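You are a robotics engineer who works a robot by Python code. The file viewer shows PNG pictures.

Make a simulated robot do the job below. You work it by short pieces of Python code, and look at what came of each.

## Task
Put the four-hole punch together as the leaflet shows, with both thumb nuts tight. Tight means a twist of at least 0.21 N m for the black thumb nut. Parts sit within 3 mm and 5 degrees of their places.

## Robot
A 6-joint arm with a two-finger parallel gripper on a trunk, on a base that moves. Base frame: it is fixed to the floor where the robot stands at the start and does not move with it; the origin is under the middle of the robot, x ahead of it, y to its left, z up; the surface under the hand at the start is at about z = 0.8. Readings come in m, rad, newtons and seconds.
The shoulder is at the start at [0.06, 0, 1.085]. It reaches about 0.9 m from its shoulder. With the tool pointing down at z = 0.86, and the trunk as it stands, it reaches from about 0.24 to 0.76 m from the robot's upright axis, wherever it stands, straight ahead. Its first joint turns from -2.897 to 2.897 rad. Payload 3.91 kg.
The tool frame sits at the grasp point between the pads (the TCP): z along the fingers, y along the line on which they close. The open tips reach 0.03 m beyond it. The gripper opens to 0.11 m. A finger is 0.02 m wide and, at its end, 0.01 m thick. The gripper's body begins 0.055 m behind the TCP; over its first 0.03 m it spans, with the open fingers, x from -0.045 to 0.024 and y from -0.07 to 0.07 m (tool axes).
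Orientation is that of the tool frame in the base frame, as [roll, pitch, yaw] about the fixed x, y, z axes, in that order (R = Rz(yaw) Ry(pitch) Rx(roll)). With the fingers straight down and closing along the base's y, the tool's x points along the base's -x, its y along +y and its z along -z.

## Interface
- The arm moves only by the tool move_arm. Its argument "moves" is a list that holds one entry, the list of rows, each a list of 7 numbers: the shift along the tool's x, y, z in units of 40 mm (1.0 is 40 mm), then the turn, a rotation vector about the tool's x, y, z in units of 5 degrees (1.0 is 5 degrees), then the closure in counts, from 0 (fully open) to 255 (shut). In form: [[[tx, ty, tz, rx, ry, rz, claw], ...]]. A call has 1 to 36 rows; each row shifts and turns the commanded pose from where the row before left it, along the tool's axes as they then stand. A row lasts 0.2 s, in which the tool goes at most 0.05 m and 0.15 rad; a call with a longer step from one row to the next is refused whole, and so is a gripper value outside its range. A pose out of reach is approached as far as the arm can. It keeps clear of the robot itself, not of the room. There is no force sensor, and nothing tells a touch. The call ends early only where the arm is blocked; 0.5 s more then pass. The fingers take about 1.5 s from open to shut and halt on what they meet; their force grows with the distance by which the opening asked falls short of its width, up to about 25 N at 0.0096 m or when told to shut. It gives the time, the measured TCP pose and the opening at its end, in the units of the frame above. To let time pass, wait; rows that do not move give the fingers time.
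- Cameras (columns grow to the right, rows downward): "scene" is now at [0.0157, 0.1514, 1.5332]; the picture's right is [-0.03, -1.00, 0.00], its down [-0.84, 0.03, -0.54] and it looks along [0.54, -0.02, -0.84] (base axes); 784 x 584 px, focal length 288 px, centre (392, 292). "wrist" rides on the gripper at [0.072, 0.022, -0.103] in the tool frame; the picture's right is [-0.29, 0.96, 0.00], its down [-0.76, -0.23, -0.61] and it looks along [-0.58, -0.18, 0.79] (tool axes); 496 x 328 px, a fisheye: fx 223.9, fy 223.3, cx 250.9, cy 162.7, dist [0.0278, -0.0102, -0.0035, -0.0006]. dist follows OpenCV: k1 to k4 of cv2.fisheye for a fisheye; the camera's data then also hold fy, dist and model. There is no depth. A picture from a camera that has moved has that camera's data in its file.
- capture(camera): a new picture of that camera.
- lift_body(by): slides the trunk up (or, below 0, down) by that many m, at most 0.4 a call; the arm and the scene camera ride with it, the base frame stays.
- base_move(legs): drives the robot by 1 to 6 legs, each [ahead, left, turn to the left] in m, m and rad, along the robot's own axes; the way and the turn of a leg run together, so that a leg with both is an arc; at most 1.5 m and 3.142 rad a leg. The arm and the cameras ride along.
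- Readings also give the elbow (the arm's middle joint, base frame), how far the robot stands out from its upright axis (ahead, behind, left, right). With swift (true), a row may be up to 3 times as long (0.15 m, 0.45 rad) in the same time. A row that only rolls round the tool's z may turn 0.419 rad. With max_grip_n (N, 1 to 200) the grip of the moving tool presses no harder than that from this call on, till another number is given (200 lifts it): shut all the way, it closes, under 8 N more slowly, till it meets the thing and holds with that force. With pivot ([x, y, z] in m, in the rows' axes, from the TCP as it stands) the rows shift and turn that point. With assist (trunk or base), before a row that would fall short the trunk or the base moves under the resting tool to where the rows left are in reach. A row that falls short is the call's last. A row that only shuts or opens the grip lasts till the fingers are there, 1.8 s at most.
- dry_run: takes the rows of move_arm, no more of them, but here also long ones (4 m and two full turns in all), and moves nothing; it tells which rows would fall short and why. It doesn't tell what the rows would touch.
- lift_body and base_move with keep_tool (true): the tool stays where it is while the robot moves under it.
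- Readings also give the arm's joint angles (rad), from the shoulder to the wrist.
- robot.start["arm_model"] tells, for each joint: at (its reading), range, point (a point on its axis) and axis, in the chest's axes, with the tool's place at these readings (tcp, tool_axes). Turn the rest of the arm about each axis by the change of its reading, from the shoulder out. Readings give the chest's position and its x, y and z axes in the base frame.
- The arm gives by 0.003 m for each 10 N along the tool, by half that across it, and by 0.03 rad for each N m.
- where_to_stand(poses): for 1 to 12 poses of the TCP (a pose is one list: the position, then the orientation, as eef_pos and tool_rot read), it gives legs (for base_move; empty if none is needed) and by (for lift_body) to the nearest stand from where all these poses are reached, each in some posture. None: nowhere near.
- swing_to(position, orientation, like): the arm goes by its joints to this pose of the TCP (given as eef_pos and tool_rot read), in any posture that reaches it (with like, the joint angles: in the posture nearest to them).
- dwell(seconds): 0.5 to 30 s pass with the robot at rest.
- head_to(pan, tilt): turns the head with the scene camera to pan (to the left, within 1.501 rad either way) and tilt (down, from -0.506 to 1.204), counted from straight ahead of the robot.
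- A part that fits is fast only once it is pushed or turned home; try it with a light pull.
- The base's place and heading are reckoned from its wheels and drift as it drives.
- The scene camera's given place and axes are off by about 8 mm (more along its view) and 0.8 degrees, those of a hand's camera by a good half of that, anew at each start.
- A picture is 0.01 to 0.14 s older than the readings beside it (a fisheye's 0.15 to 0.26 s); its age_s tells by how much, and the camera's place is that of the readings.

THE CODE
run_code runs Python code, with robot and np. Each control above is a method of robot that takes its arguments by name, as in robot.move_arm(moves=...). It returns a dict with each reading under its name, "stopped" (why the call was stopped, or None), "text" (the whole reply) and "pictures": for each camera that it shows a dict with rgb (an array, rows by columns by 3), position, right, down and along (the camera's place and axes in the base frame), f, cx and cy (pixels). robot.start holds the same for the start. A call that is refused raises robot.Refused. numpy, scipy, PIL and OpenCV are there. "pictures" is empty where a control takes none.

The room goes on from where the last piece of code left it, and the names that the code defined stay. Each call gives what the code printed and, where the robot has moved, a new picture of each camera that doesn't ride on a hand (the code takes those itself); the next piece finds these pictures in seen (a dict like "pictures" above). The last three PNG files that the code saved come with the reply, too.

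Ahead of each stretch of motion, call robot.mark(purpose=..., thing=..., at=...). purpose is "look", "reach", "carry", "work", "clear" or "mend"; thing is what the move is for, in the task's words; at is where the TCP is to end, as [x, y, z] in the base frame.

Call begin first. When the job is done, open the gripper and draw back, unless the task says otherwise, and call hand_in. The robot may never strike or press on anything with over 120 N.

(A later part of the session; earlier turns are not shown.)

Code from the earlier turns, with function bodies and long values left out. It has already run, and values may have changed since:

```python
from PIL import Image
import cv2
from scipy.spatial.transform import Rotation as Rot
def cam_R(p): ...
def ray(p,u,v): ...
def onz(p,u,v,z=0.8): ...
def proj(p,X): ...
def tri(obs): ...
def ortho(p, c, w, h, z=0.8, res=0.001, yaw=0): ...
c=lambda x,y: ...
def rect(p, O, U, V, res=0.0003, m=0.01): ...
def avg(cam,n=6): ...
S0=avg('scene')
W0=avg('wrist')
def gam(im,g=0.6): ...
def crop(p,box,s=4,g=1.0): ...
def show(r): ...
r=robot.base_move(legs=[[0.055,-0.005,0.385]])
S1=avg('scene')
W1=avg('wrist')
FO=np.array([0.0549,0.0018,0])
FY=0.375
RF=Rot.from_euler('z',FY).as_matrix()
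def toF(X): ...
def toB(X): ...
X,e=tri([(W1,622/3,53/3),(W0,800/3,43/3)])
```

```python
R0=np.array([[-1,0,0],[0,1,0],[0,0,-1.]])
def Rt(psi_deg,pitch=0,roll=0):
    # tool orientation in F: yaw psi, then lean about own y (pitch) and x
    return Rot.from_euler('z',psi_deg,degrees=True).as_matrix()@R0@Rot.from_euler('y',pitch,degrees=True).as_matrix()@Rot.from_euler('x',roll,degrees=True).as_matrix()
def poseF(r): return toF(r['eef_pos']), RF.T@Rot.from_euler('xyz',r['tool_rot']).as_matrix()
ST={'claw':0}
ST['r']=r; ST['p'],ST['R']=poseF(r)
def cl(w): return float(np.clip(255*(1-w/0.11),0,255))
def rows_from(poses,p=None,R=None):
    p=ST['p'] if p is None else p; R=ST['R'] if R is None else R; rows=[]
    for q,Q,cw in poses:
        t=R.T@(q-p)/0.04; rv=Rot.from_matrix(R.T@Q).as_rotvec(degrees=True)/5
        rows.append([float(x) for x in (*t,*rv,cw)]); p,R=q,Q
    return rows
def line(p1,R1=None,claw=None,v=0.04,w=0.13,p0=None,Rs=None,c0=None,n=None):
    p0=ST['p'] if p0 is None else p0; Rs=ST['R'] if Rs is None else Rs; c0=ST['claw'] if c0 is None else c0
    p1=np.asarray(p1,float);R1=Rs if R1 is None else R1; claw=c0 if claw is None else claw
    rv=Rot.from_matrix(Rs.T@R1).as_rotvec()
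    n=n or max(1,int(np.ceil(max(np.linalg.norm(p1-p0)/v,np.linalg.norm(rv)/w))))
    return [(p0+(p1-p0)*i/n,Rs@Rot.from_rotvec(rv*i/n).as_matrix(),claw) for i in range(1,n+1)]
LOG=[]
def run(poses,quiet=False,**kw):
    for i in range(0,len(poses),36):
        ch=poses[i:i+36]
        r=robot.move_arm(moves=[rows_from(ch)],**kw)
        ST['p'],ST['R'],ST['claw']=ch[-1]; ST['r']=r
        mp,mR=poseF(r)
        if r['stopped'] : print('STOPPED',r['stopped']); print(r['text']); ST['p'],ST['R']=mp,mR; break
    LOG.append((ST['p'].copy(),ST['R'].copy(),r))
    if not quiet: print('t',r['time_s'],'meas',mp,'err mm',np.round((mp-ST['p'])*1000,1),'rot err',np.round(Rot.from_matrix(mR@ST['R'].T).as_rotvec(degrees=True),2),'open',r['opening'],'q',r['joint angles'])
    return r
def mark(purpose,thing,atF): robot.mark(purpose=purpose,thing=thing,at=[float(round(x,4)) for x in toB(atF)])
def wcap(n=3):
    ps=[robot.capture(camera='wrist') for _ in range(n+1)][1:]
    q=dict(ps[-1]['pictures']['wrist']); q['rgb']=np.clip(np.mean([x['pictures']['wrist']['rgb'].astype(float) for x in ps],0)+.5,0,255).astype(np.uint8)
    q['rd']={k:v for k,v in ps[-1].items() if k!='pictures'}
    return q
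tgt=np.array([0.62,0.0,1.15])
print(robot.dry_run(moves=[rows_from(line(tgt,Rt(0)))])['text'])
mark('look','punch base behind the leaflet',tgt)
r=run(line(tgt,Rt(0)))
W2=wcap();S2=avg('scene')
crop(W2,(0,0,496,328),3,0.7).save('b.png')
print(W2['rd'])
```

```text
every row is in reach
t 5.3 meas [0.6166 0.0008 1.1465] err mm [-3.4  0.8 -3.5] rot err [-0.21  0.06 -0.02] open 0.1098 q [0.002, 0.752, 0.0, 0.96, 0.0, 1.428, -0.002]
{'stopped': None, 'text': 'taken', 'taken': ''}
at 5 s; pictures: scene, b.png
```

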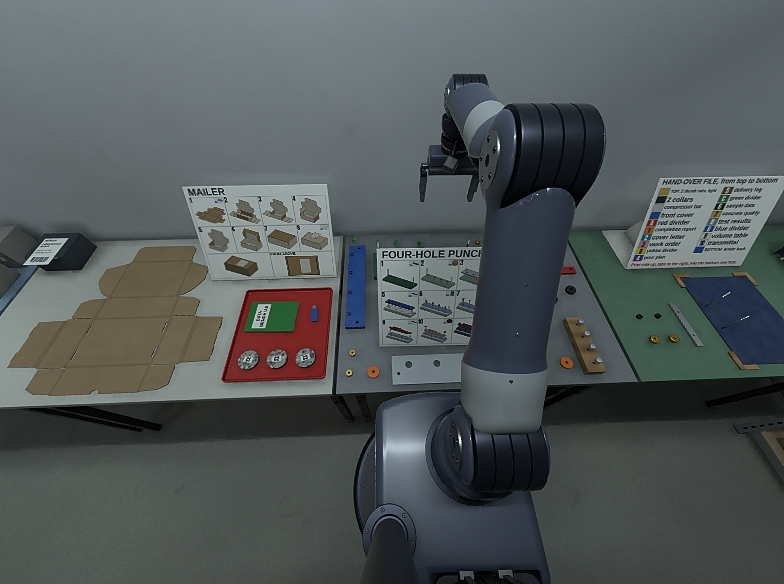

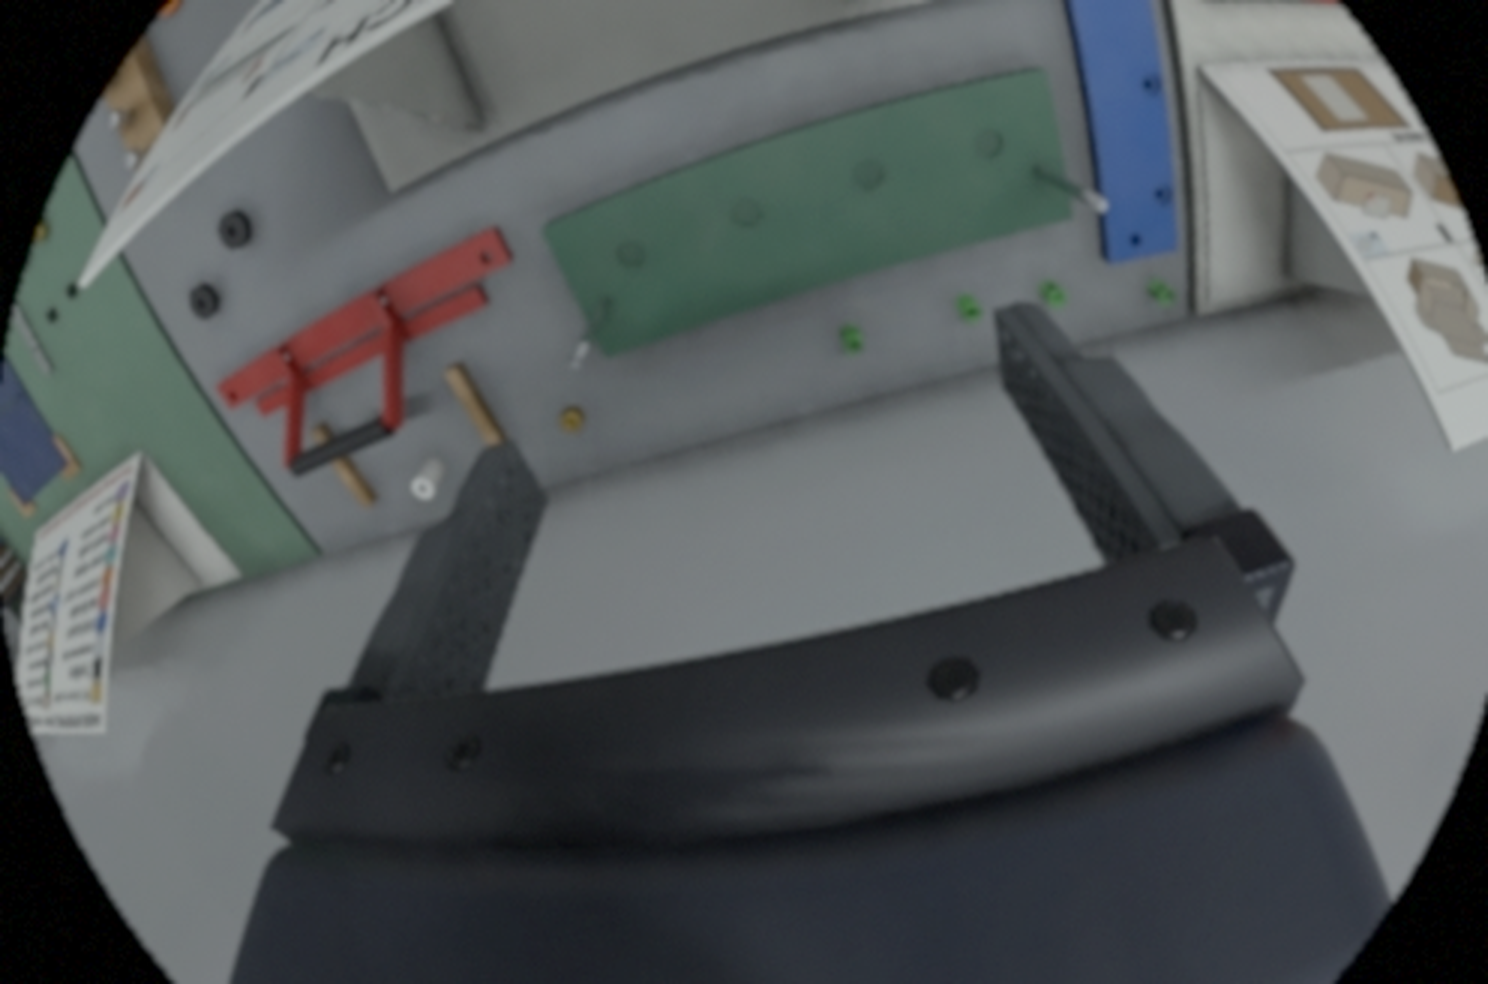

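```python
def orthoF(p,a0,a1,l0,l1,z=0.8,res=0.0005,grid=0.05,g=0.7,pts=None):
    aa=np.arange(a1,a0,-res);ll=np.arange(l1,l0,-res)
    L,A=np.meshgrid(ll,aa)
    X=toB(np.stack([A,L,np.full_like(A,z)],-1))
    q=proj(p,X).astype(np.float32)
    im=np.ascontiguousarray(gam(cv2.remap(p['rgb'],q[...,0],q[...,1],cv2.INTER_CUBIC),g))
    if grid:
        for a in np.arange(np.ceil(a0/grid)*grid,a1,grid):
            y=int(round((a1-a)/res)); cv2.line(im,(0,y),(14,y),(255,255,0),1); cv2.putText(im,'%.3f'%a,(16,y+4),0,0.4,(255,255,0),1)
            for l in np.arange(np.ceil(l0/grid)*grid,l1,grid):
                x=int(round((l1-l)/res)); cv2.circle(im,(x,y),1,(255,255,0),-1)
        for l in np.arange(np.ceil(l0/grid)*grid,l1,grid):
            x=int(round((l1-l)/res)); cv2.line(im,(x,0),(x,14),(255,255,0),1); cv2.putText(im,'%.3f'%l,(x-20,28),0,0.4,(255,255,0),1)
    if pts is not None:
        for P in pts: cv2.drawMarker(im,(int(round((l1-P[1])/res)),int(round((a1-P[0])/res))),(255,0,255),cv2.MARKER_CROSS,10,1)
    return Image.fromarray(im)
orthoF(W2,0.42,0.85,-0.56,0.33,0.81,res=0.0006).save('a.png')
orthoF(W1,0.2,0.85,-0.56,0.33,0.81,res=0.0006).save('b.png')
orthoF(S2,0.2,0.85,-0.56,0.33,0.81,res=0.0006).save('c.png')
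print(toF(W2['position']))
```

```text
[0.5445 0.0224 1.2514]
at 5 s; pictures: a.png, b.png, c.png
```

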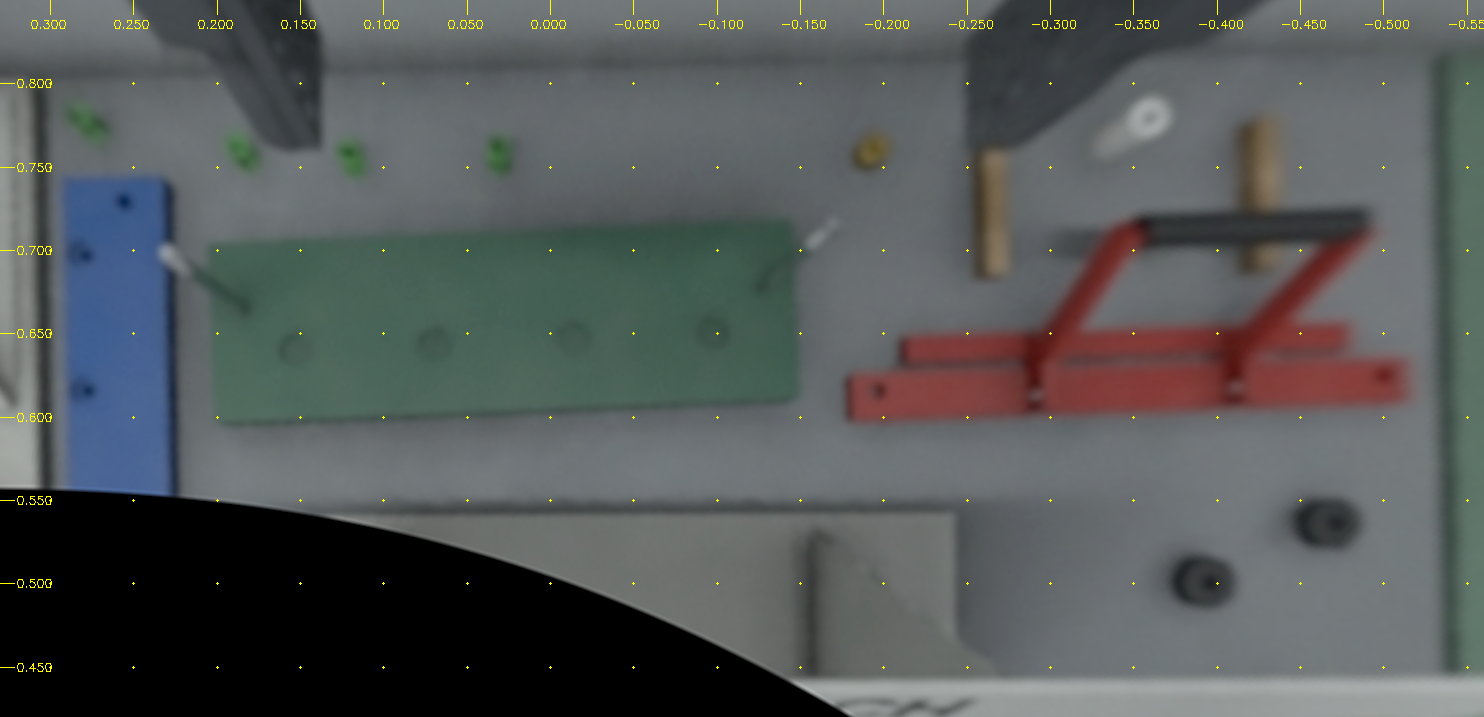

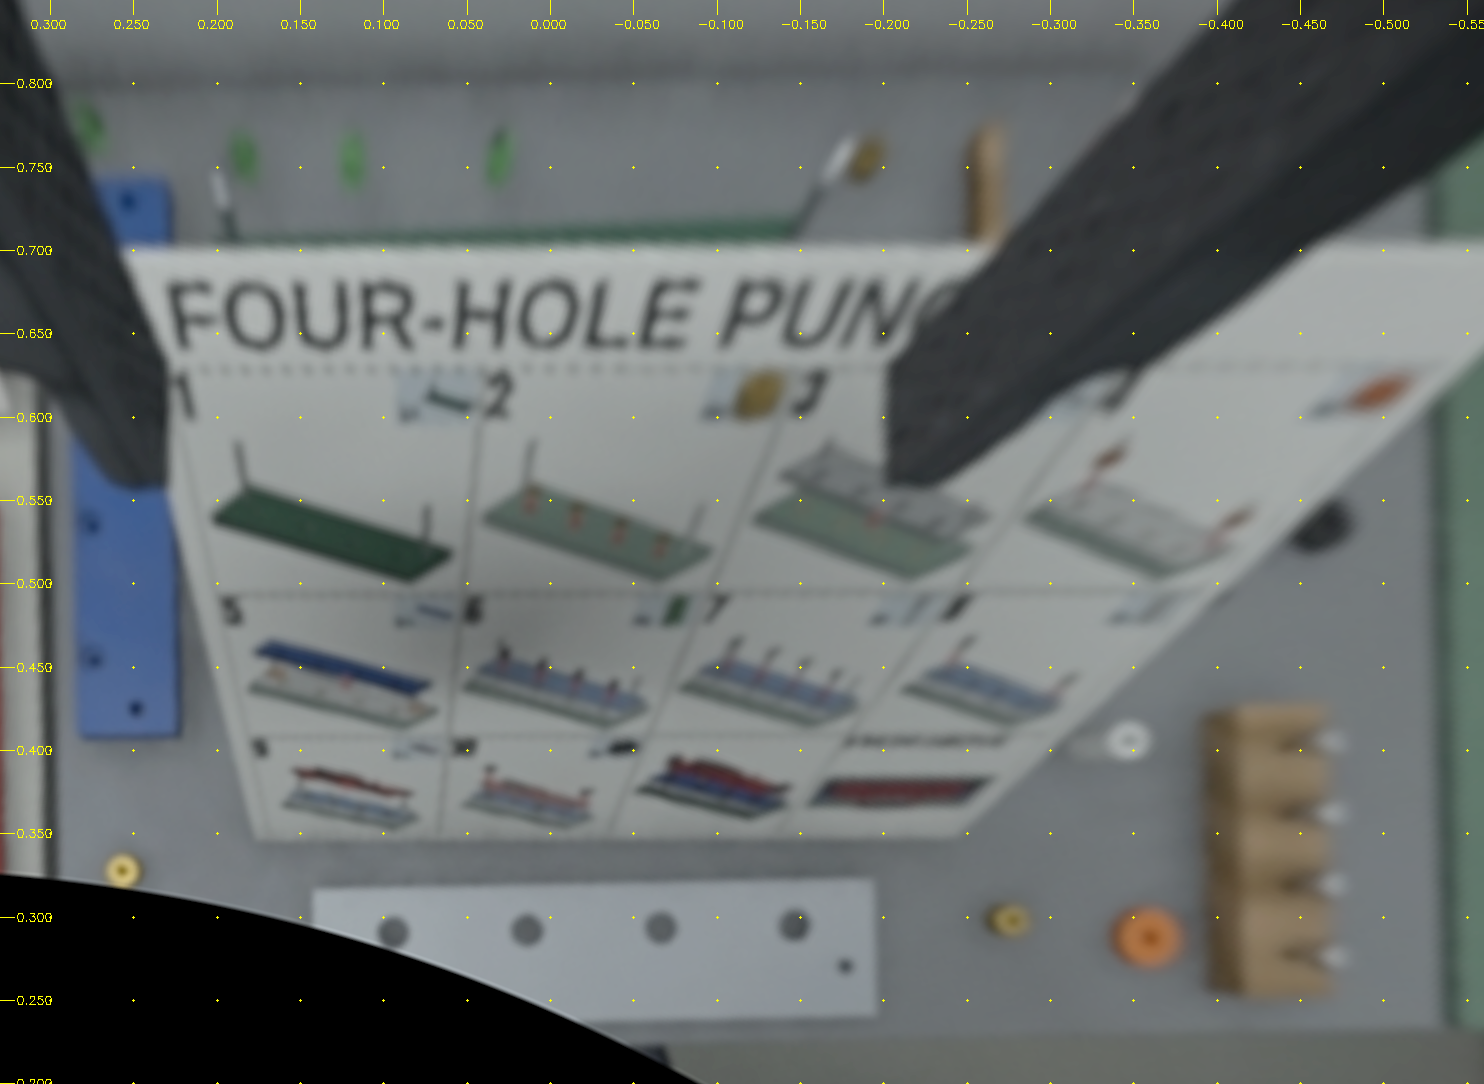

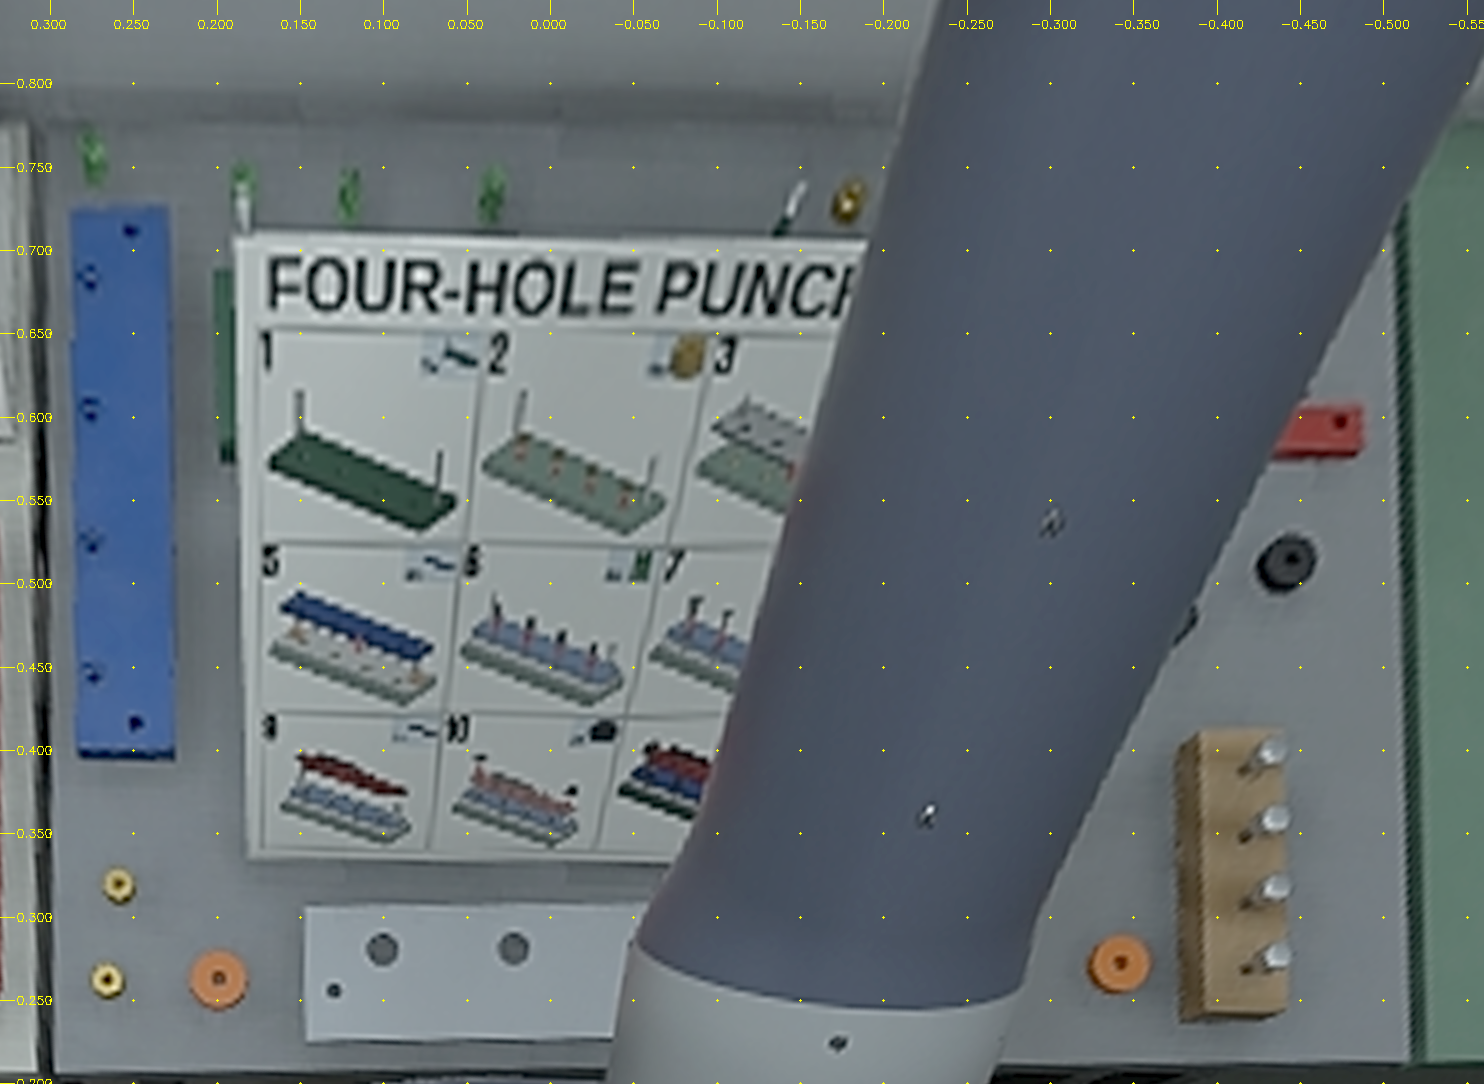

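```python
import time
print(r['text'])
AM=robot.start['arm_model']; JI=[0,1,3,4,5,6]
Q0=np.array(AM['at']);AX=np.array(AM['axis']);PT=np.array(AM['point']);RG=np.array(AM['range'])
TA=np.array(AM['tool_axes']).T
def fk(q):
    R=np.eye(3);t=np.zeros(3);pts={};axs={};Ts={}
    for j in JI:
        pts[j]=R@PT[j]+t; axs[j]=R@AX[j]
        Rj=Rot.from_rotvec(AX[j]/np.linalg.norm(AX[j])*(q[j]-Q0[j])).as_matrix()
        t=R@(PT[j]-Rj@PT[j])+t; R=R@Rj; Ts[j]=(R.copy(),t.copy())
    return R@np.array(AM['tcp'])+t,R@TA,pts,axs
def chestF(r): return toF(r['chest position']), RF.T@np.array(r['chest axes']).T
CH=list(chestF(r))
def fkF(q):
    p,R,pts,axs=fk(q); c,C=CH
    return C@p+c,C@R,{j:C@v+c for j,v in pts.items()},{j:C@v for j,v in axs.items()}
def ik(p,R,q):
    q=np.array(q,float)
    for it in range(60):
        P,Q,pts,axs=fkF(q)
        e=np.r_[p-P,Rot.from_matrix(R@Q.T).as_rotvec()*0.3]
        if np.linalg.norm(e)<2e-5: break
        J=np.array([np.r_[np.cross(axs[j],P-pts[j]),axs[j]*0.3] for j in JI]).T
        dq=J.T@np.linalg.solve(J@J.T+1e-5*np.eye(6),e)
        dq*=min(1,0.3/np.abs(dq).max())
        q[JI]+=dq; q[3]=max(q[3],0.05)
    return q,np.linalg.norm(e)
P,Q,pts,axs=fkF(r['joint angles']); print(P,pts)
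for S,q in ((S2,r['joint angles']),):
    im=np.array(Image.fromarray(gam(S['rgb'],0.7)).resize((784*2,584*2),Image.LANCZOS))
    P,Q,pts,axs=fkF(q)
    for j,v in list(pts.items())+[(7,P)]:
        u=proj(S,toB(v))*2+0.5; cv2.circle(im,tuple(int(x) for x in u),4,(255,0,0),-1); print(j,u,np.dot(toB(v)-S['position'],S['along']))
    Image.fromarray(im[100:1100,700:1400]).resize((980,1400)).save('a.png')
im=np.array(Image.fromarray(gam(S0['rgb'],0.7)).resize((784*2,584*2),Image.LANCZOS))
_,_,pts0,_=fk(Q0)
for j,v in list(pts0.items())+[(7,np.array(AM['tcp']))]:
    X=v+np.array(robot.start['chest position']); u=proj(S0,X)*2+0.5; cv2.circle(im,tuple(int(x) for x in u),4,(255,0,0),-1); print(j,u,np.dot(X-S0['position'],S0['along']))
Image.fromarray(im[150:750,700:1568]).resize((1736,1200),Image.LANCZOS).save('b.png')
print('leaflet TR',[ (toF(x[0]),x[1]) for x in [tri([(W1,305/3,612/3),(W2,79/3,286/3)])]])
print('leaflet TL',[ (toF(x[0]),x[1]) for x in [tri([(S2,377,248),(W0,1446/3,348/3)])]])
```

```text
time_s: 5.3
eef_pos: [0.6284, 0.2284, 1.1465]
tool_rot: [-3.138, -0.001, -2.767]
opening: 0.1098
joint angles: [0.002, 0.752, 0.0, 0.96, 0.0, 1.428, -0.002]
elbow: [0.3175, 0.112, 1.4302]
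joints allow a turn about the tool's z of: [2.967, -2.967]
trunk travel left (down, up): [-0.585, 0.005]
robot x, y, heading: [0.0549, 0.0018, 0.373]
stands out: [0.662, 0.296, 0.296, 0.296]
chest position: [0.0549, 0.0063, 1.1454]
chest axes: [[0.9309, 0.3653, -0.001], [-0.3653, 0.9309, -0.0005], [0.0007, 0.0008, 1.0]]
head pan, tilt: [-0.03, 0.998]
[0.6169 0.0018 1.1494] {0: array([0.0613, 0.0035, 0.9798]), 1: array([0.0613, 0.0035, 1.1455]), 3: array([0.2883, 0.0028, 1.4316]), 4: array([0.3904, 0.0026, 1.3867]), 5: array([0.6166, 0.0018, 1.3544]), 6: array([0.6167, 0.0019, 1.2844])}
0 [942.6119 892.6253] 0.542700446943
1 [997.3927 871.3754] 0.40329496593786324
3 [1073.1578  293.3518] 0.2851346732991379
4 [997.6588 271.1835] 0.3780874027667135
5 [930.4311 171.4502] 0.5274516510472272
6 [915.6491 250.0172] 0.5863870339740834
7 [894.3245 364.1414] 0.7000897764261834
0 [941.6016 892.4777] 0.5433803799999999
1 [996.1121 871.2687] 0.4039577199999999
3 [1560.3864  524.5363] 0.10703783999999988
4 [1123.2756  410.8836] 0.2035689999999999
5 [886.2631 246.5572] 0.3643512799999999
6 [871.9138 345.031 ] 0.4232265999999999
7 [853.3255 473.8577] 0.5368291699999999
leaflet TR [(array([ 0.5012, -0.2472,  1.0666]), [array([-0.6,  0.6]), array([ 1. , -0.7])])]
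leaflet TL [(array([0.4879, 0.1741, 1.0705]), [array([ 0.7, -2.7]), array([-1.4, -5.5])])]
at 5 s; pictures: a.png, b.png
```

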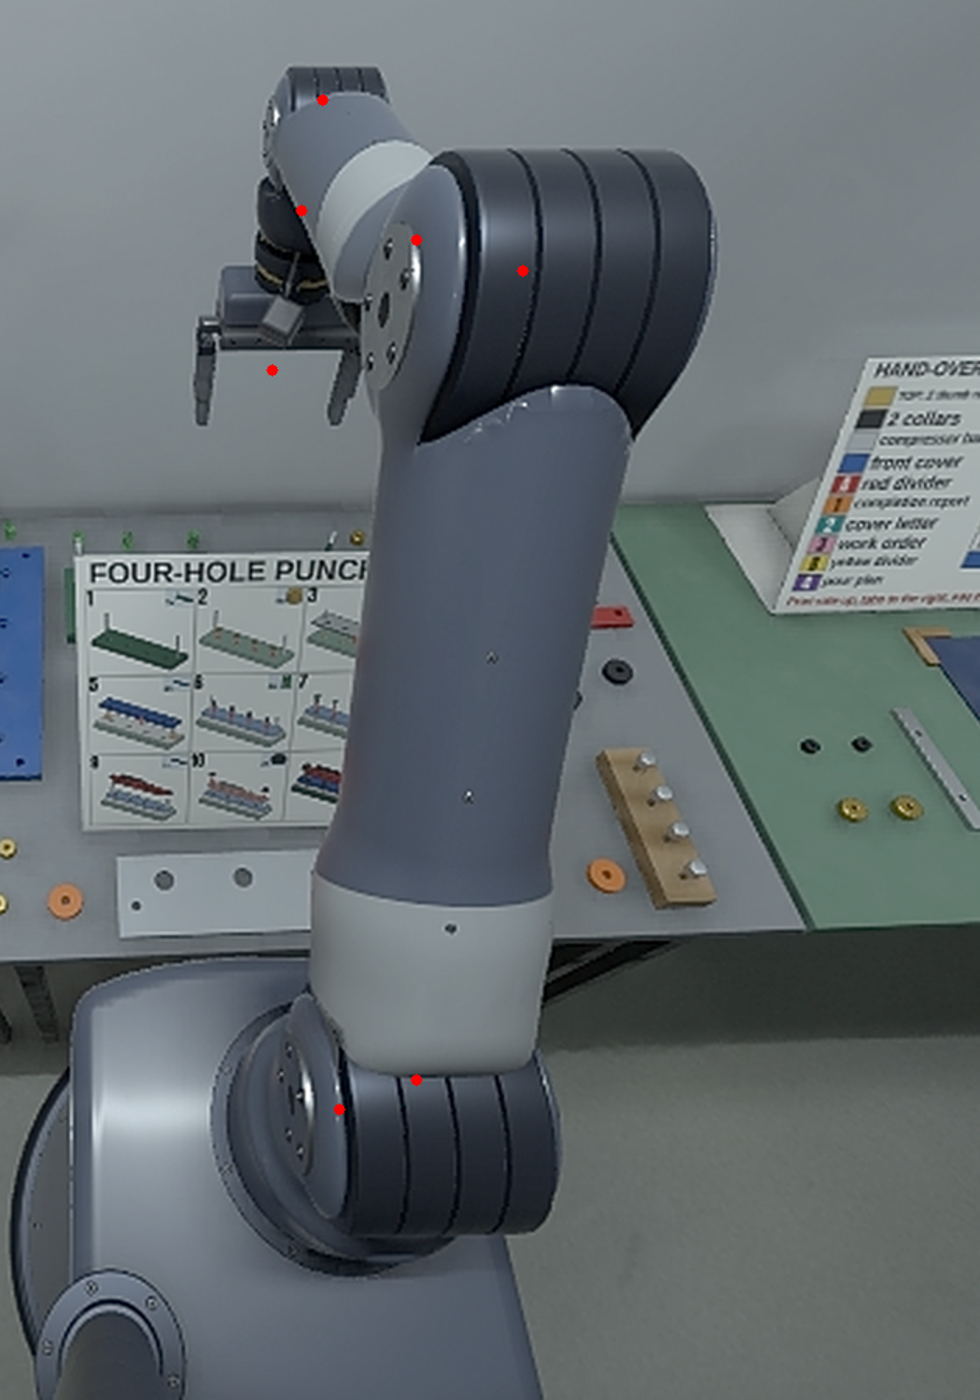

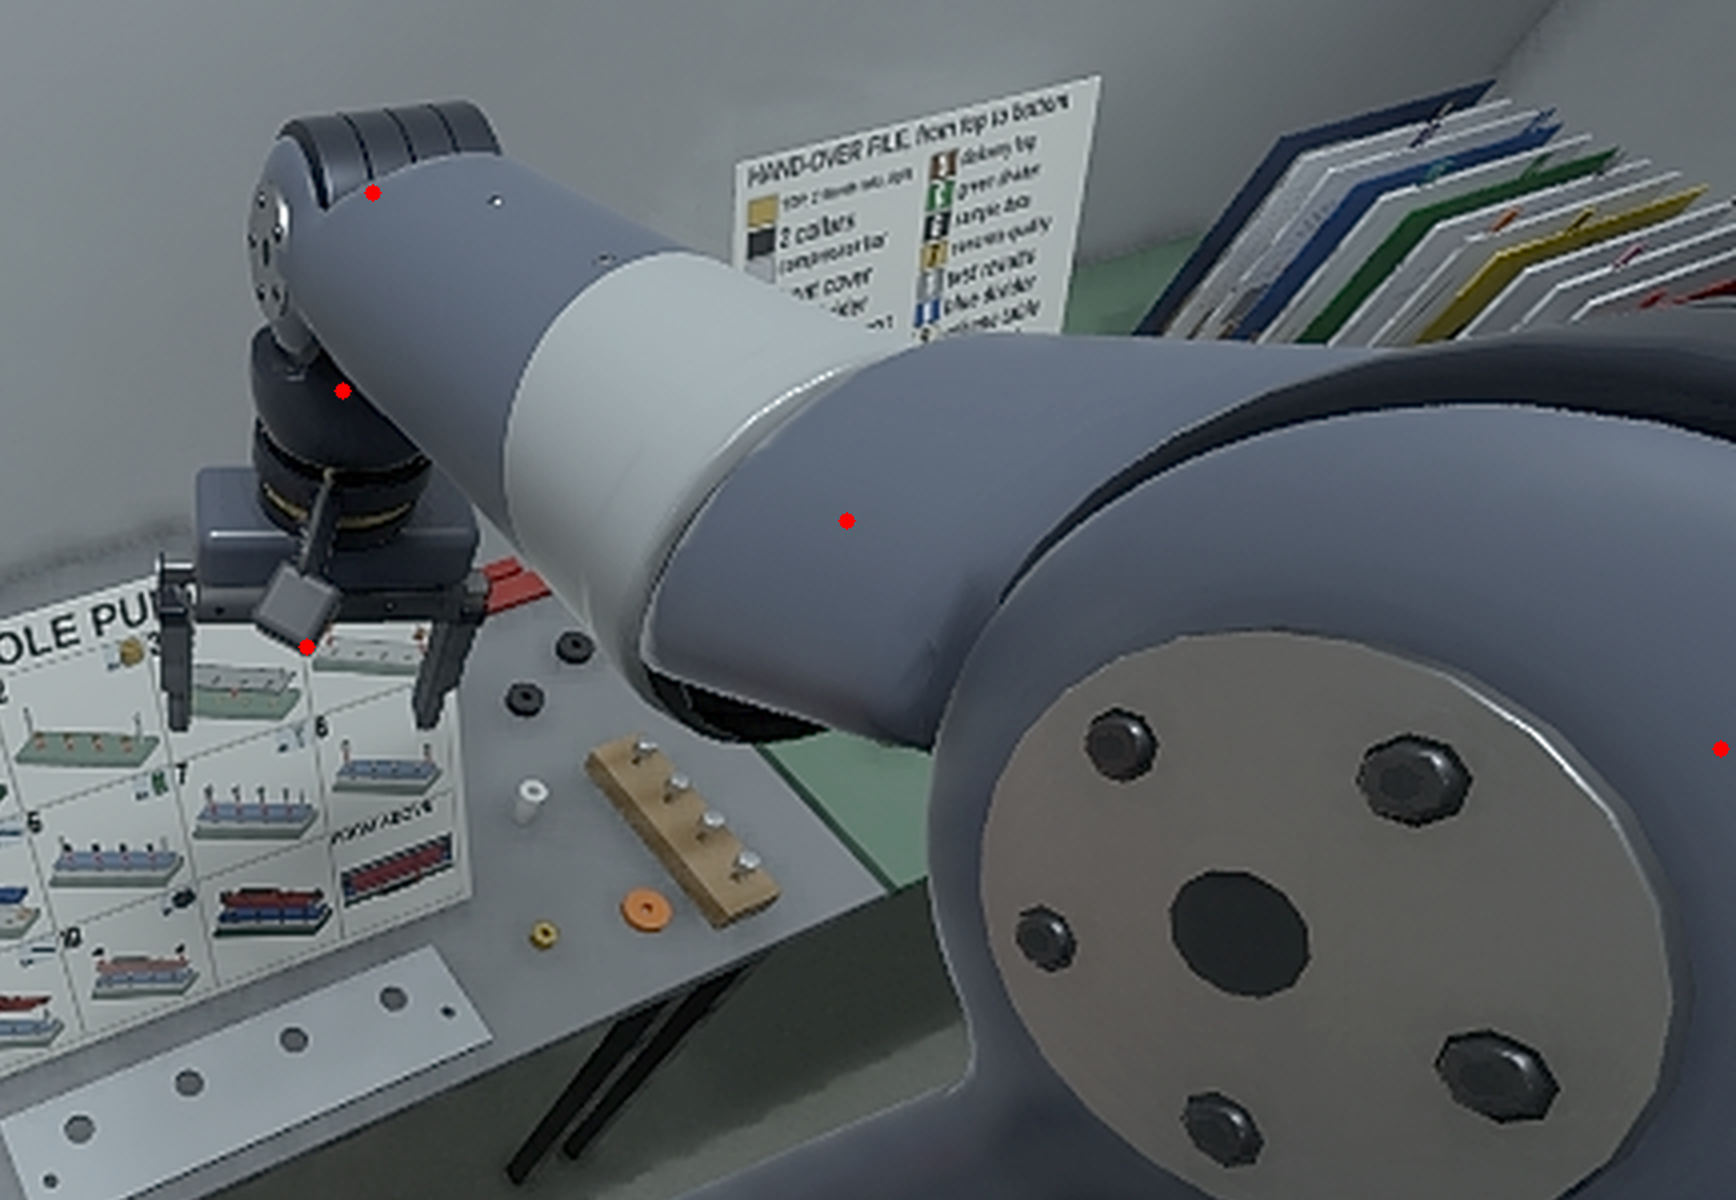

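```python
W2=wcap(12)
def enh(im,lo=1,hi=99.5):
    a=np.asarray(im).astype(float); l,h=np.percentile(a,[lo,hi]); return Image.fromarray(np.clip((a-l)/(h-l)*255,0,255).astype(np.uint8))
enh(crop(W2,(170,10,390,130),7)).save('a.png')
enh(crop(W2,(50,60,210,180),9)).save('b.png')
enh(crop(W0,(180,20,460,230),5.5)).rotate(180).save('c.png')
```

```text
at 5 s; pictures: a.png, b.png, c.png
```

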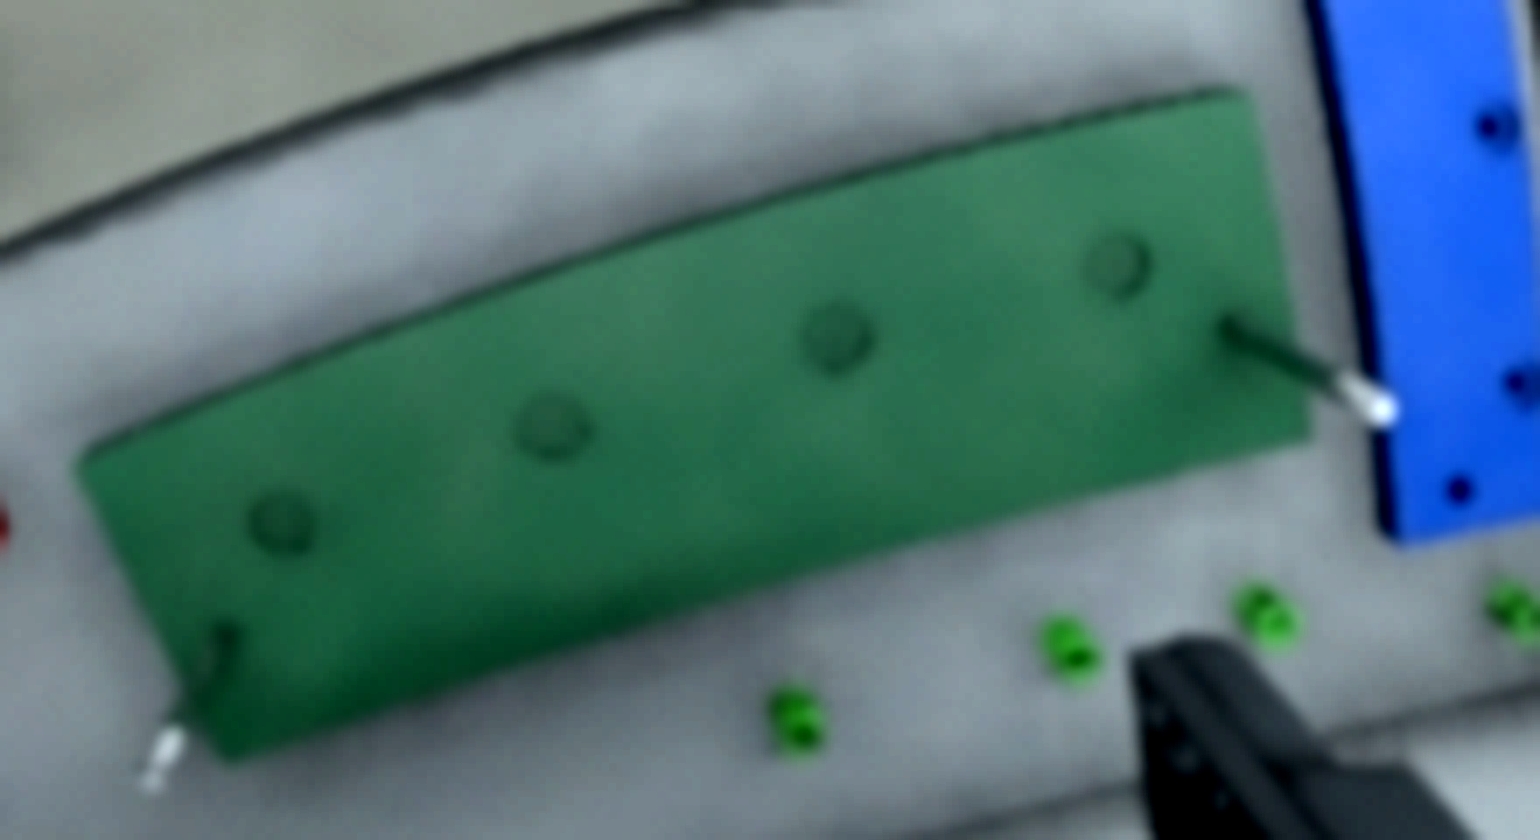

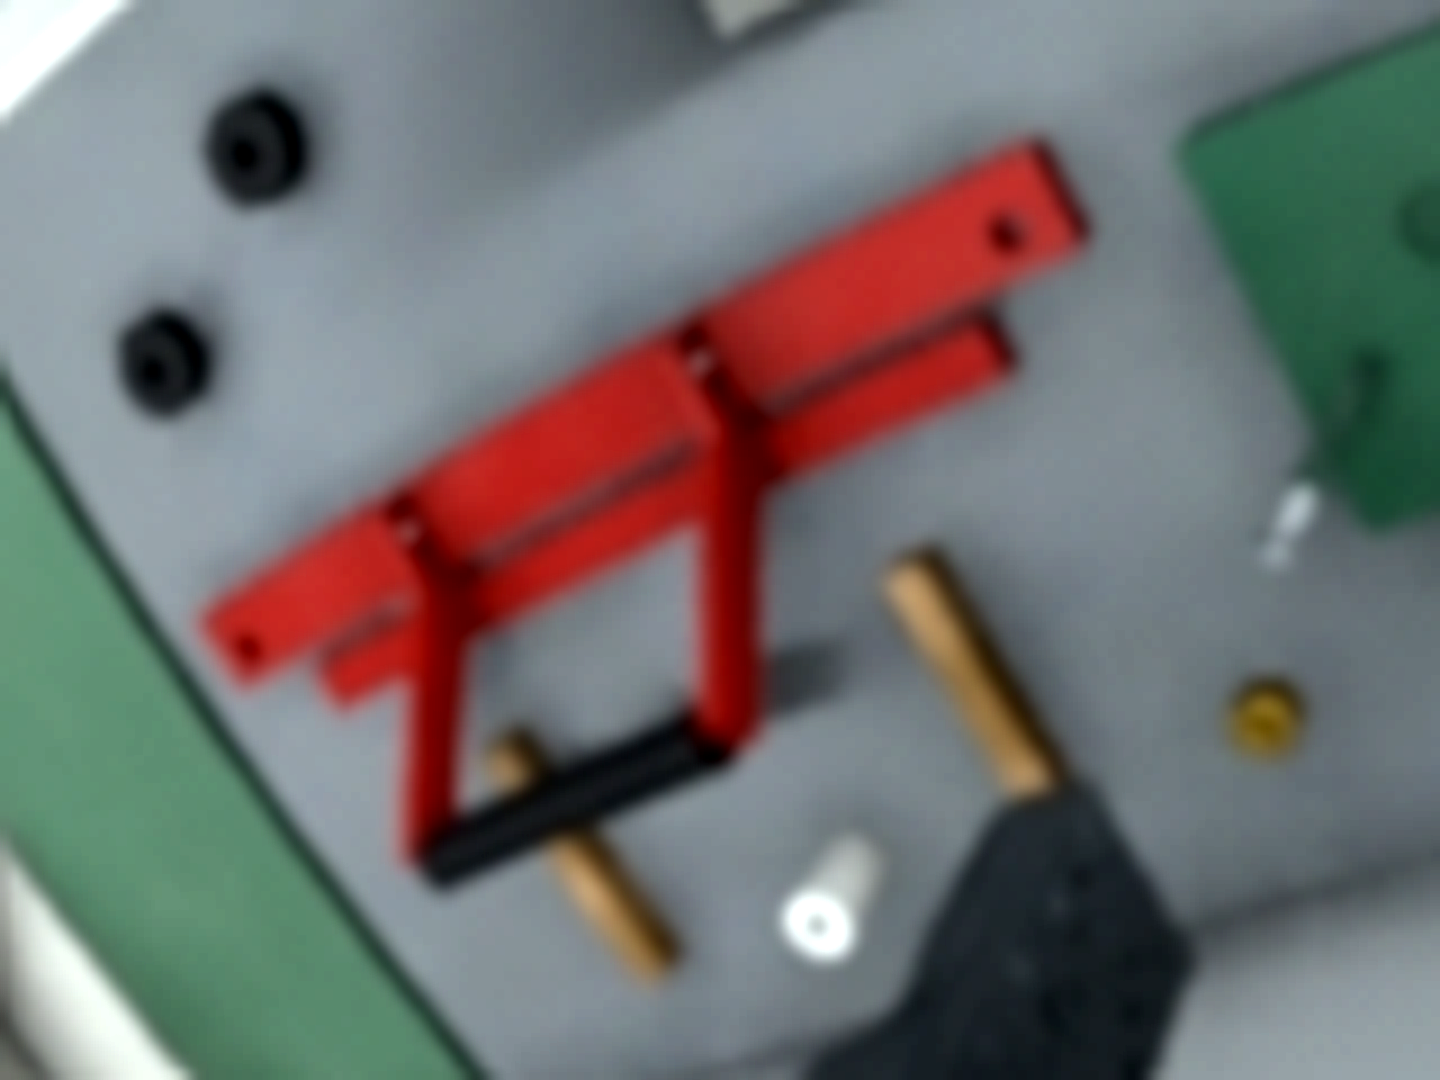

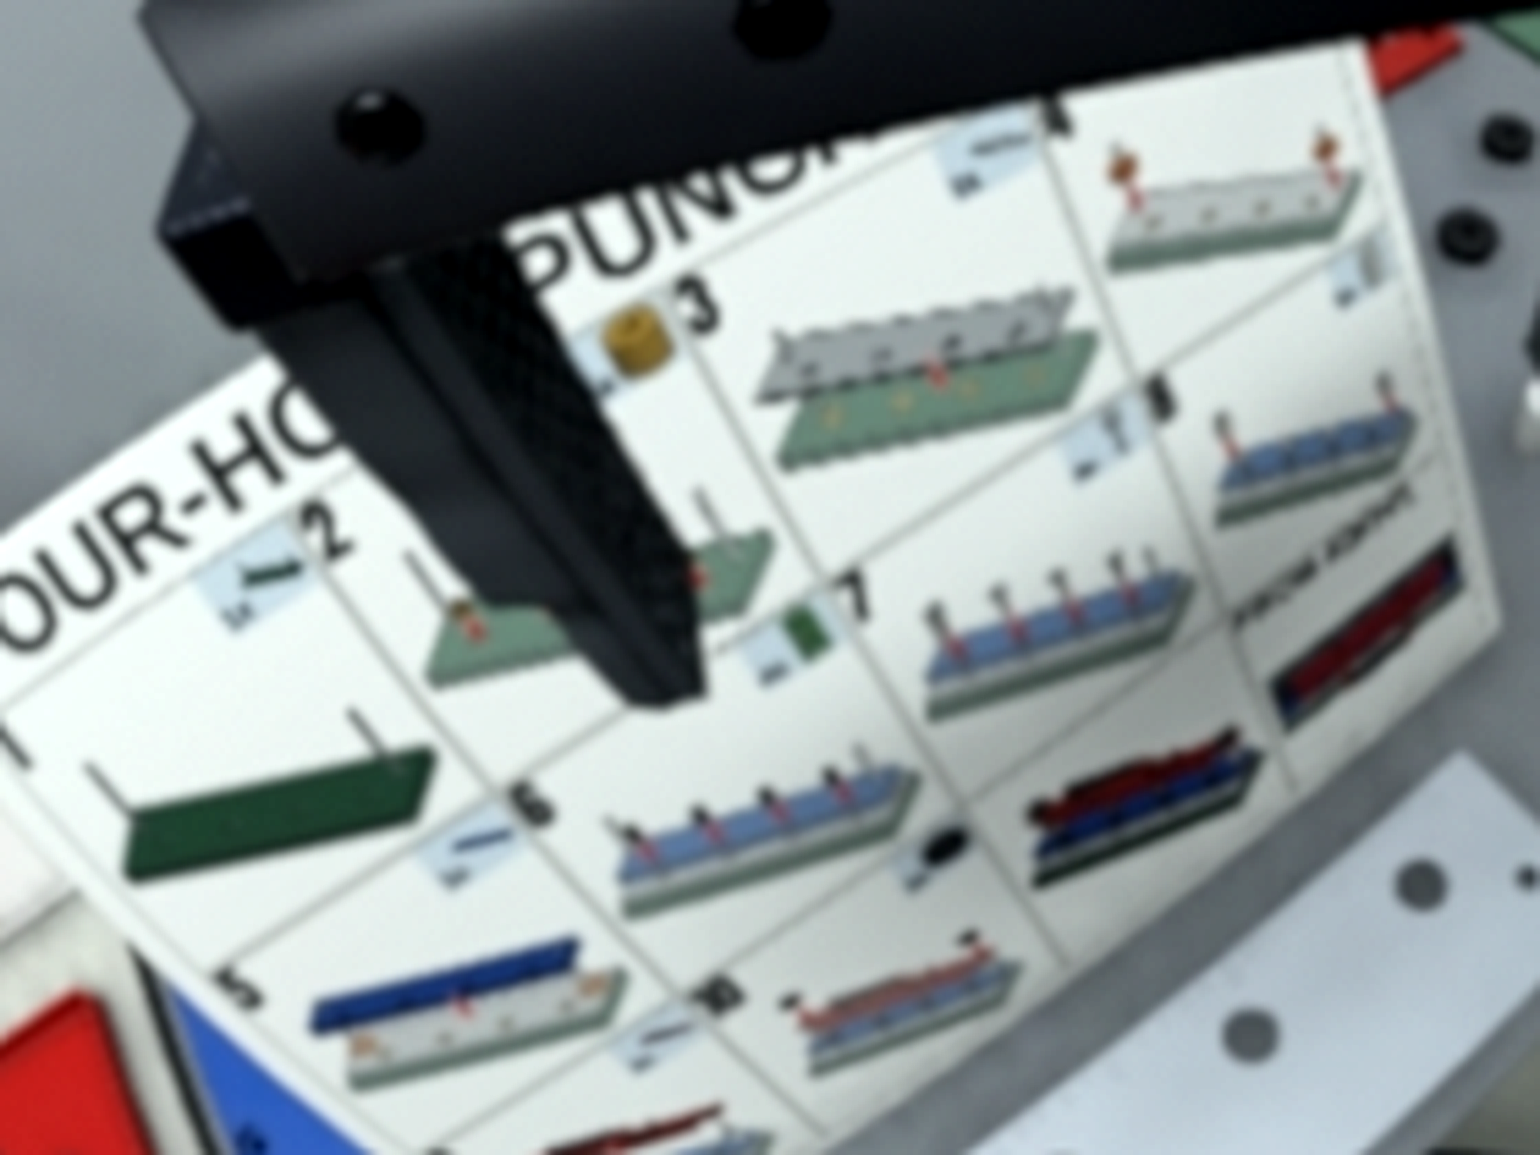

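```python
TZ=0.807
def box(c,h,R=np.eye(3)): return (np.array(c,float),np.array(h,float),np.array(R,float))
def aab(a0,a1,l0,l1,z0,z1): return box([(a0+a1)/2,(l0+l1)/2,(z0+z1)/2],[(a1-a0)/2,(l1-l0)/2,(z1-z0)/2])
def slab(a0,z0,a1,z1,l0,l1,t=0.003):
    d=np.array([a1-a0,0,z1-z0]);L=np.linalg.norm(d);d/=L;y=np.array([0,1.,0])
    return box([(a0+a1)/2,(l0+l1)/2,(z0+z1)/2],[L/2,(l1-l0)/2,t],np.array([d,y,np.cross(d,y)]).T)
OBS={'leaflet':slab(0.347,0.805,0.501,1.069,-0.25,0.18),'foot':aab(0.347,0.547,-0.247,0.18,0.8,0.813),
     'prop':slab(0.532,0.81,0.476,1.022,-0.162,0.095),'wall':aab(0.81,1.0,-2,2,0,3),
     'mailer':slab(0.575,0.805,0.735,1.07,0.315,0.75),'mailerfoot':aab(0.575,0.78,0.315,0.75,0.8,0.813),'tray':aab(0.24,0.54,0.32,0.62,0.8,0.83),
     'handover':slab(0.6,0.805,0.76,1.07,-1.1,-0.62),
     'studL':aab(0.659,0.667,0.1726,0.1806,0.82,0.93),'studR':aab(0.672,0.680,-0.1215,-0.1135,0.82,0.93),
     'handle':aab(0.675,0.705,-0.44,-0.27,0.85,0.89),'rack':aab(0.25,0.43,-0.45,-0.385,0.8,0.885)}
def sdf(b,P):
    c,h,R=b; d=np.abs((P-c)@R)-h
    return np.linalg.norm(np.maximum(d,0),axis=-1)+np.minimum(d.max(-1),0)
def gridpts(x0,x1,y0,y1,z0,z1,s=0.005):
    g=np.stack(np.meshgrid(*[np.linspace(a,b,int(np.ceil((b-a)/s))+1) for a,b in((x0,x1),(y0,y1),(z0,z1))],indexing='ij'),-1)
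    m=np.ones(g.shape[:3],bool); m[1:-1,1:-1,1:-1]=False; return g[m]
BODY=np.vstack([gridpts(-0.045,0.024,-0.07,0.07,-0.085,-0.055,0.006),gridpts(-0.045,0.03,-0.06,0.06,-0.125,-0.085,0.01)])
def spheres(q,w):
    P,Q,pts,axs=fkF(q); out={}
    seg=lambda a,b,n:np.linspace(a,b,n)
    out['upper']=(seg(pts[1],pts[3],16),0.056)
    out['fore']=(seg(pts[4]-0.06*axs[4],pts[5],24),0.046)
    out['wrist']=(pts[5][None],0.052)
    out['flange']=(seg(pts[5],P-0.14*Q[:,2],6),0.038)
    out['body']=(P+BODY@Q.T,0.0)
    out['cam']=(P+np.array([[0.08,0.025,-0.114],[0.06,0.018,-0.13]])@Q.T,0.026)
    f=np.vstack([gridpts(-0.01,0.01,w/2,w/2+0.01,0.0,0.03),gridpts(-0.013,0.013,w/2,w/2+0.016,-0.055,0.0)])
    out['fing']=(P+np.vstack([f,f*[1,-1,1]])@Q.T,0.0)
    return out,P,Q
def check(poses,held=None,skip=(),n=4):
    q=np.array(ST['r']['joint angles']); worst={}; emax=0; qs=[]
    for i,(p,R,cw) in enumerate(poses):
        q,e=ik(p,R,q); emax=max(emax,e); qs.append(q)
        sp,P,Q=spheres(q,0.11*(1-cw/255))
        if held is not None: sp['held']=(P+held@Q.T,0.0)
        for k,(X,rad) in sp.items():
            for o,b in OBS.items():
                if o in skip: continue
                d=sdf(b,X).min()-rad
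                if d<worst.get((k,o),(9,))[0]: worst[(k,o)]=(d,i)
    qs=np.array(qs); lim=np.minimum(qs-RG[:,0],RG[:,1]-qs)[:,JI].min(0)
    print('rows',len(poses),'ik err %.4f'%emax,'limit margin',lim.round(2),'| ',', '.join('%s/%s %.0f@%d'%(k[0],k[1],v[0]*1000,v[1]) for k,v in sorted(worst.items(),key=lambda x:x[1][0])[:n]))
    return qs
TIP=0.03
def pose_of(s):  # s=(a,l,z of finger-tip centre, psi, pitch, roll)
    R=Rt(s[3],s[4],s[5]); return np.array(s[:3])-TIP*R[:,2],R
def S6(s): s=list(s); return np.array(s+[0]*(6-len(s)),float)
def plan(wps,claw=None,v=0.046,w=0.14,blend=0.06,start=None,claw_at=0.0,ease=2.0):
    S=[S6(ST['s'] if start is None else start)]+[S6(x) for x in wps]
    pts=[S[0]]
    for i in range(1,len(S)-1):
        b=blend[i-1] if isinstance(blend,(list,tuple)) else blend
        l0=np.linalg.norm((S[i]-S[i-1])[:3]);l1=np.linalg.norm((S[i+1]-S[i])[:3])
        f0=min(b/max(l0,1e-6),0.5 if i>1 else 0.9);f1=min(b/max(l1,1e-6),0.5 if i<len(S)-2 else 0.9)
        A=S[i]+(S[i-1]-S[i])*f0;B=S[i]+(S[i+1]-S[i])*f1
        pts+=list(np.linspace(pts[-1],A,30)[1:])
        pts+=[(1-t)**2*A+2*t*(1-t)*S[i]+t*t*B for t in np.linspace(0,1,30)[1:]]
    pts+=list(np.linspace(pts[-1],S[-1],30)[1:]); pts=np.array(pts)
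    PP=[pose_of(s) for s in pts]
    cost=[0]+[max(np.linalg.norm(b[0]-a[0])/v,np.linalg.norm(Rot.from_matrix(a[1].T@b[1]).as_rotvec())/w,1e-9) for a,b in zip(PP,PP[1:])]
    C=np.cumsum(cost);T=C[-1]
    n=1
    while True:
        k=np.arange(n)+0.5; sp=np.minimum(1,np.minimum(k+0.3,n-k+0.3)/ease) if ease else np.ones(n)
        if sp.sum()>=T: break
        n+=1
    u=np.cumsum(sp)/sp.sum()*T
    ss=np.array([np.interp(u,C,pts[:,j]) for j in range(6)]).T
    c0=ST['claw']; claw=c0 if claw is None else claw
    out=[(*pose_of(s),claw if (i+1)/n>claw_at else c0) for i,s in enumerate(ss)]
    return out,S[-1]
def go(wps,held=None,skip=(),do=True,kw={},quiet=False,**k):
    poses,s=plan(wps,**k)
    if not do: return check(poses,held,skip)
    r=run(poses,quiet=quiet,**kw); ST['s']=s
    return r
# camera-derived tool pose
CAMt=np.array([0.072,0.022,-0.103]);CAMR=np.array([[-0.2906,0.9569,0.0021],[-0.7606,-0.2297,-0.6072],[-0.5805,-0.1781,0.7945]]).T
def toolF(p):
    Rc=RF.T@cam_R(p); U,_,V=np.linalg.svd(Rc@CAMR.T); R=U@V
    return toF(p['position'])-R@CAMt,R
print(toolF(W2),toolF(W1))
ST['s']=np.array([0.62,0,1.12,0,0,0])
wps=[(0.42,0.2,1.14,-90,5),(0.31,0.257,1.04,-120,8)]
go(wps,claw=cl(0.045),do=False)
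for s in [(0.328,0.257,0.811,-120,8),(0.637,0.148,0.828,-120,8),(0.640,0.068,0.828,-90,0),(0.648,-0.092,0.828,90,20),(0.757,-0.19,0.811,150,25)]:
    ST_=dict(ST); check([(*pose_of(S6(s)),cl(0.03))]*1)
```

```text
(array([0.6166, 0.0005, 1.1484]), array([[-1.    ,  0.0015,  0.0007],
       [ 0.0015,  1.    ,  0.0018],
       [-0.0007,  0.0018, -1.    ]])) (array([0.3898, 0.0787, 1.1966]), array([[-1.    , -0.0001,  0.    ],
       [-0.0001,  1.    ,  0.0015],
       [-0.    ,  0.0015, -1.    ]]))
rows 17 ik err 0.0000 limit margin [2.09 1.32 0.72 2.77 0.58 0.17] |  fing/leaflet 59@5, fing/prop 108@6, body/leaflet 127@13, wrist/wall 144@0
rows 1 ik err 0.0000 limit margin [2.13 1.09 0.73 2.51 1.88 0.52] |  body/leaflet 23@0, fing/tray 42@0, fing/leaflet 49@0, fing/foot 53@0
rows 1 ik err 0.0000 limit margin [2.66 0.84 1.01 2.72 1.22 0.8 ] |  body/studL 20@0, fing/studL 24@0, fore/leaflet 25@0, cam/studL 30@0
rows 1 ik err 0.0000 limit margin [2.75 0.82 0.95 2.86 1.09 1.32] |  cam/studL 23@0, fore/leaflet 34@0, body/prop 60@0, fing/foot 70@0
rows 1 ik err 0.0000 limit margin [2.84 0.78 0.92 2.43 1.06 1.67] |  fing/studR 12@0, fore/leaflet 28@0, body/studR 28@0, cam/studR 52@0
rows 1 ik err 0.0000 limit margin [2.63 0.63 0.66 2.65 1.4  0.3 ] |  body/studR 0@0, fore/leaflet 7@0, flange/studR 12@0, body/handle 28@0
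at 5 s; pictures: none, as the robot has not moved
```

```python
mark('reach','brass die',(0.328,0.257,0.84))
wps=[(0.43,0.19,1.14,-80,5),(0.32,0.257,1.0,-110,8)]
go(wps,claw=cl(0.04),do=False)
r=go(wps,claw=cl(0.04))
W3=wcap(6);S3=avg('scene')
print(toolF(W3)[0]-ST['p'],Rot.from_matrix(toolF(W3)[1]@ST['R'].T).as_rotvec(degrees=True))
crop(W3,(0,0,496,328),3,0.7).save('b.png')
```

```text
rows 16 ik err 0.0000 limit margin [2.13 1.32 0.7  2.75 0.58 0.43] |  fing/leaflet 60@5, body/leaflet 99@13, fing/prop 109@5, body/prop 139@13
t 9.5 meas [0.317  0.2536 1.0301] err mm [-1.6  0.5  0.4] rot err [ 0.22  0.2  -0.12] open 0.0399 q [-0.733, 0.405, 0.0, 1.946, 0.113, 0.672, 2.569]
[-0.0015  0.0011  0.0003] [-0.0208  0.1566 -0.1356]
at 10 s; pictures: scene, b.png
```

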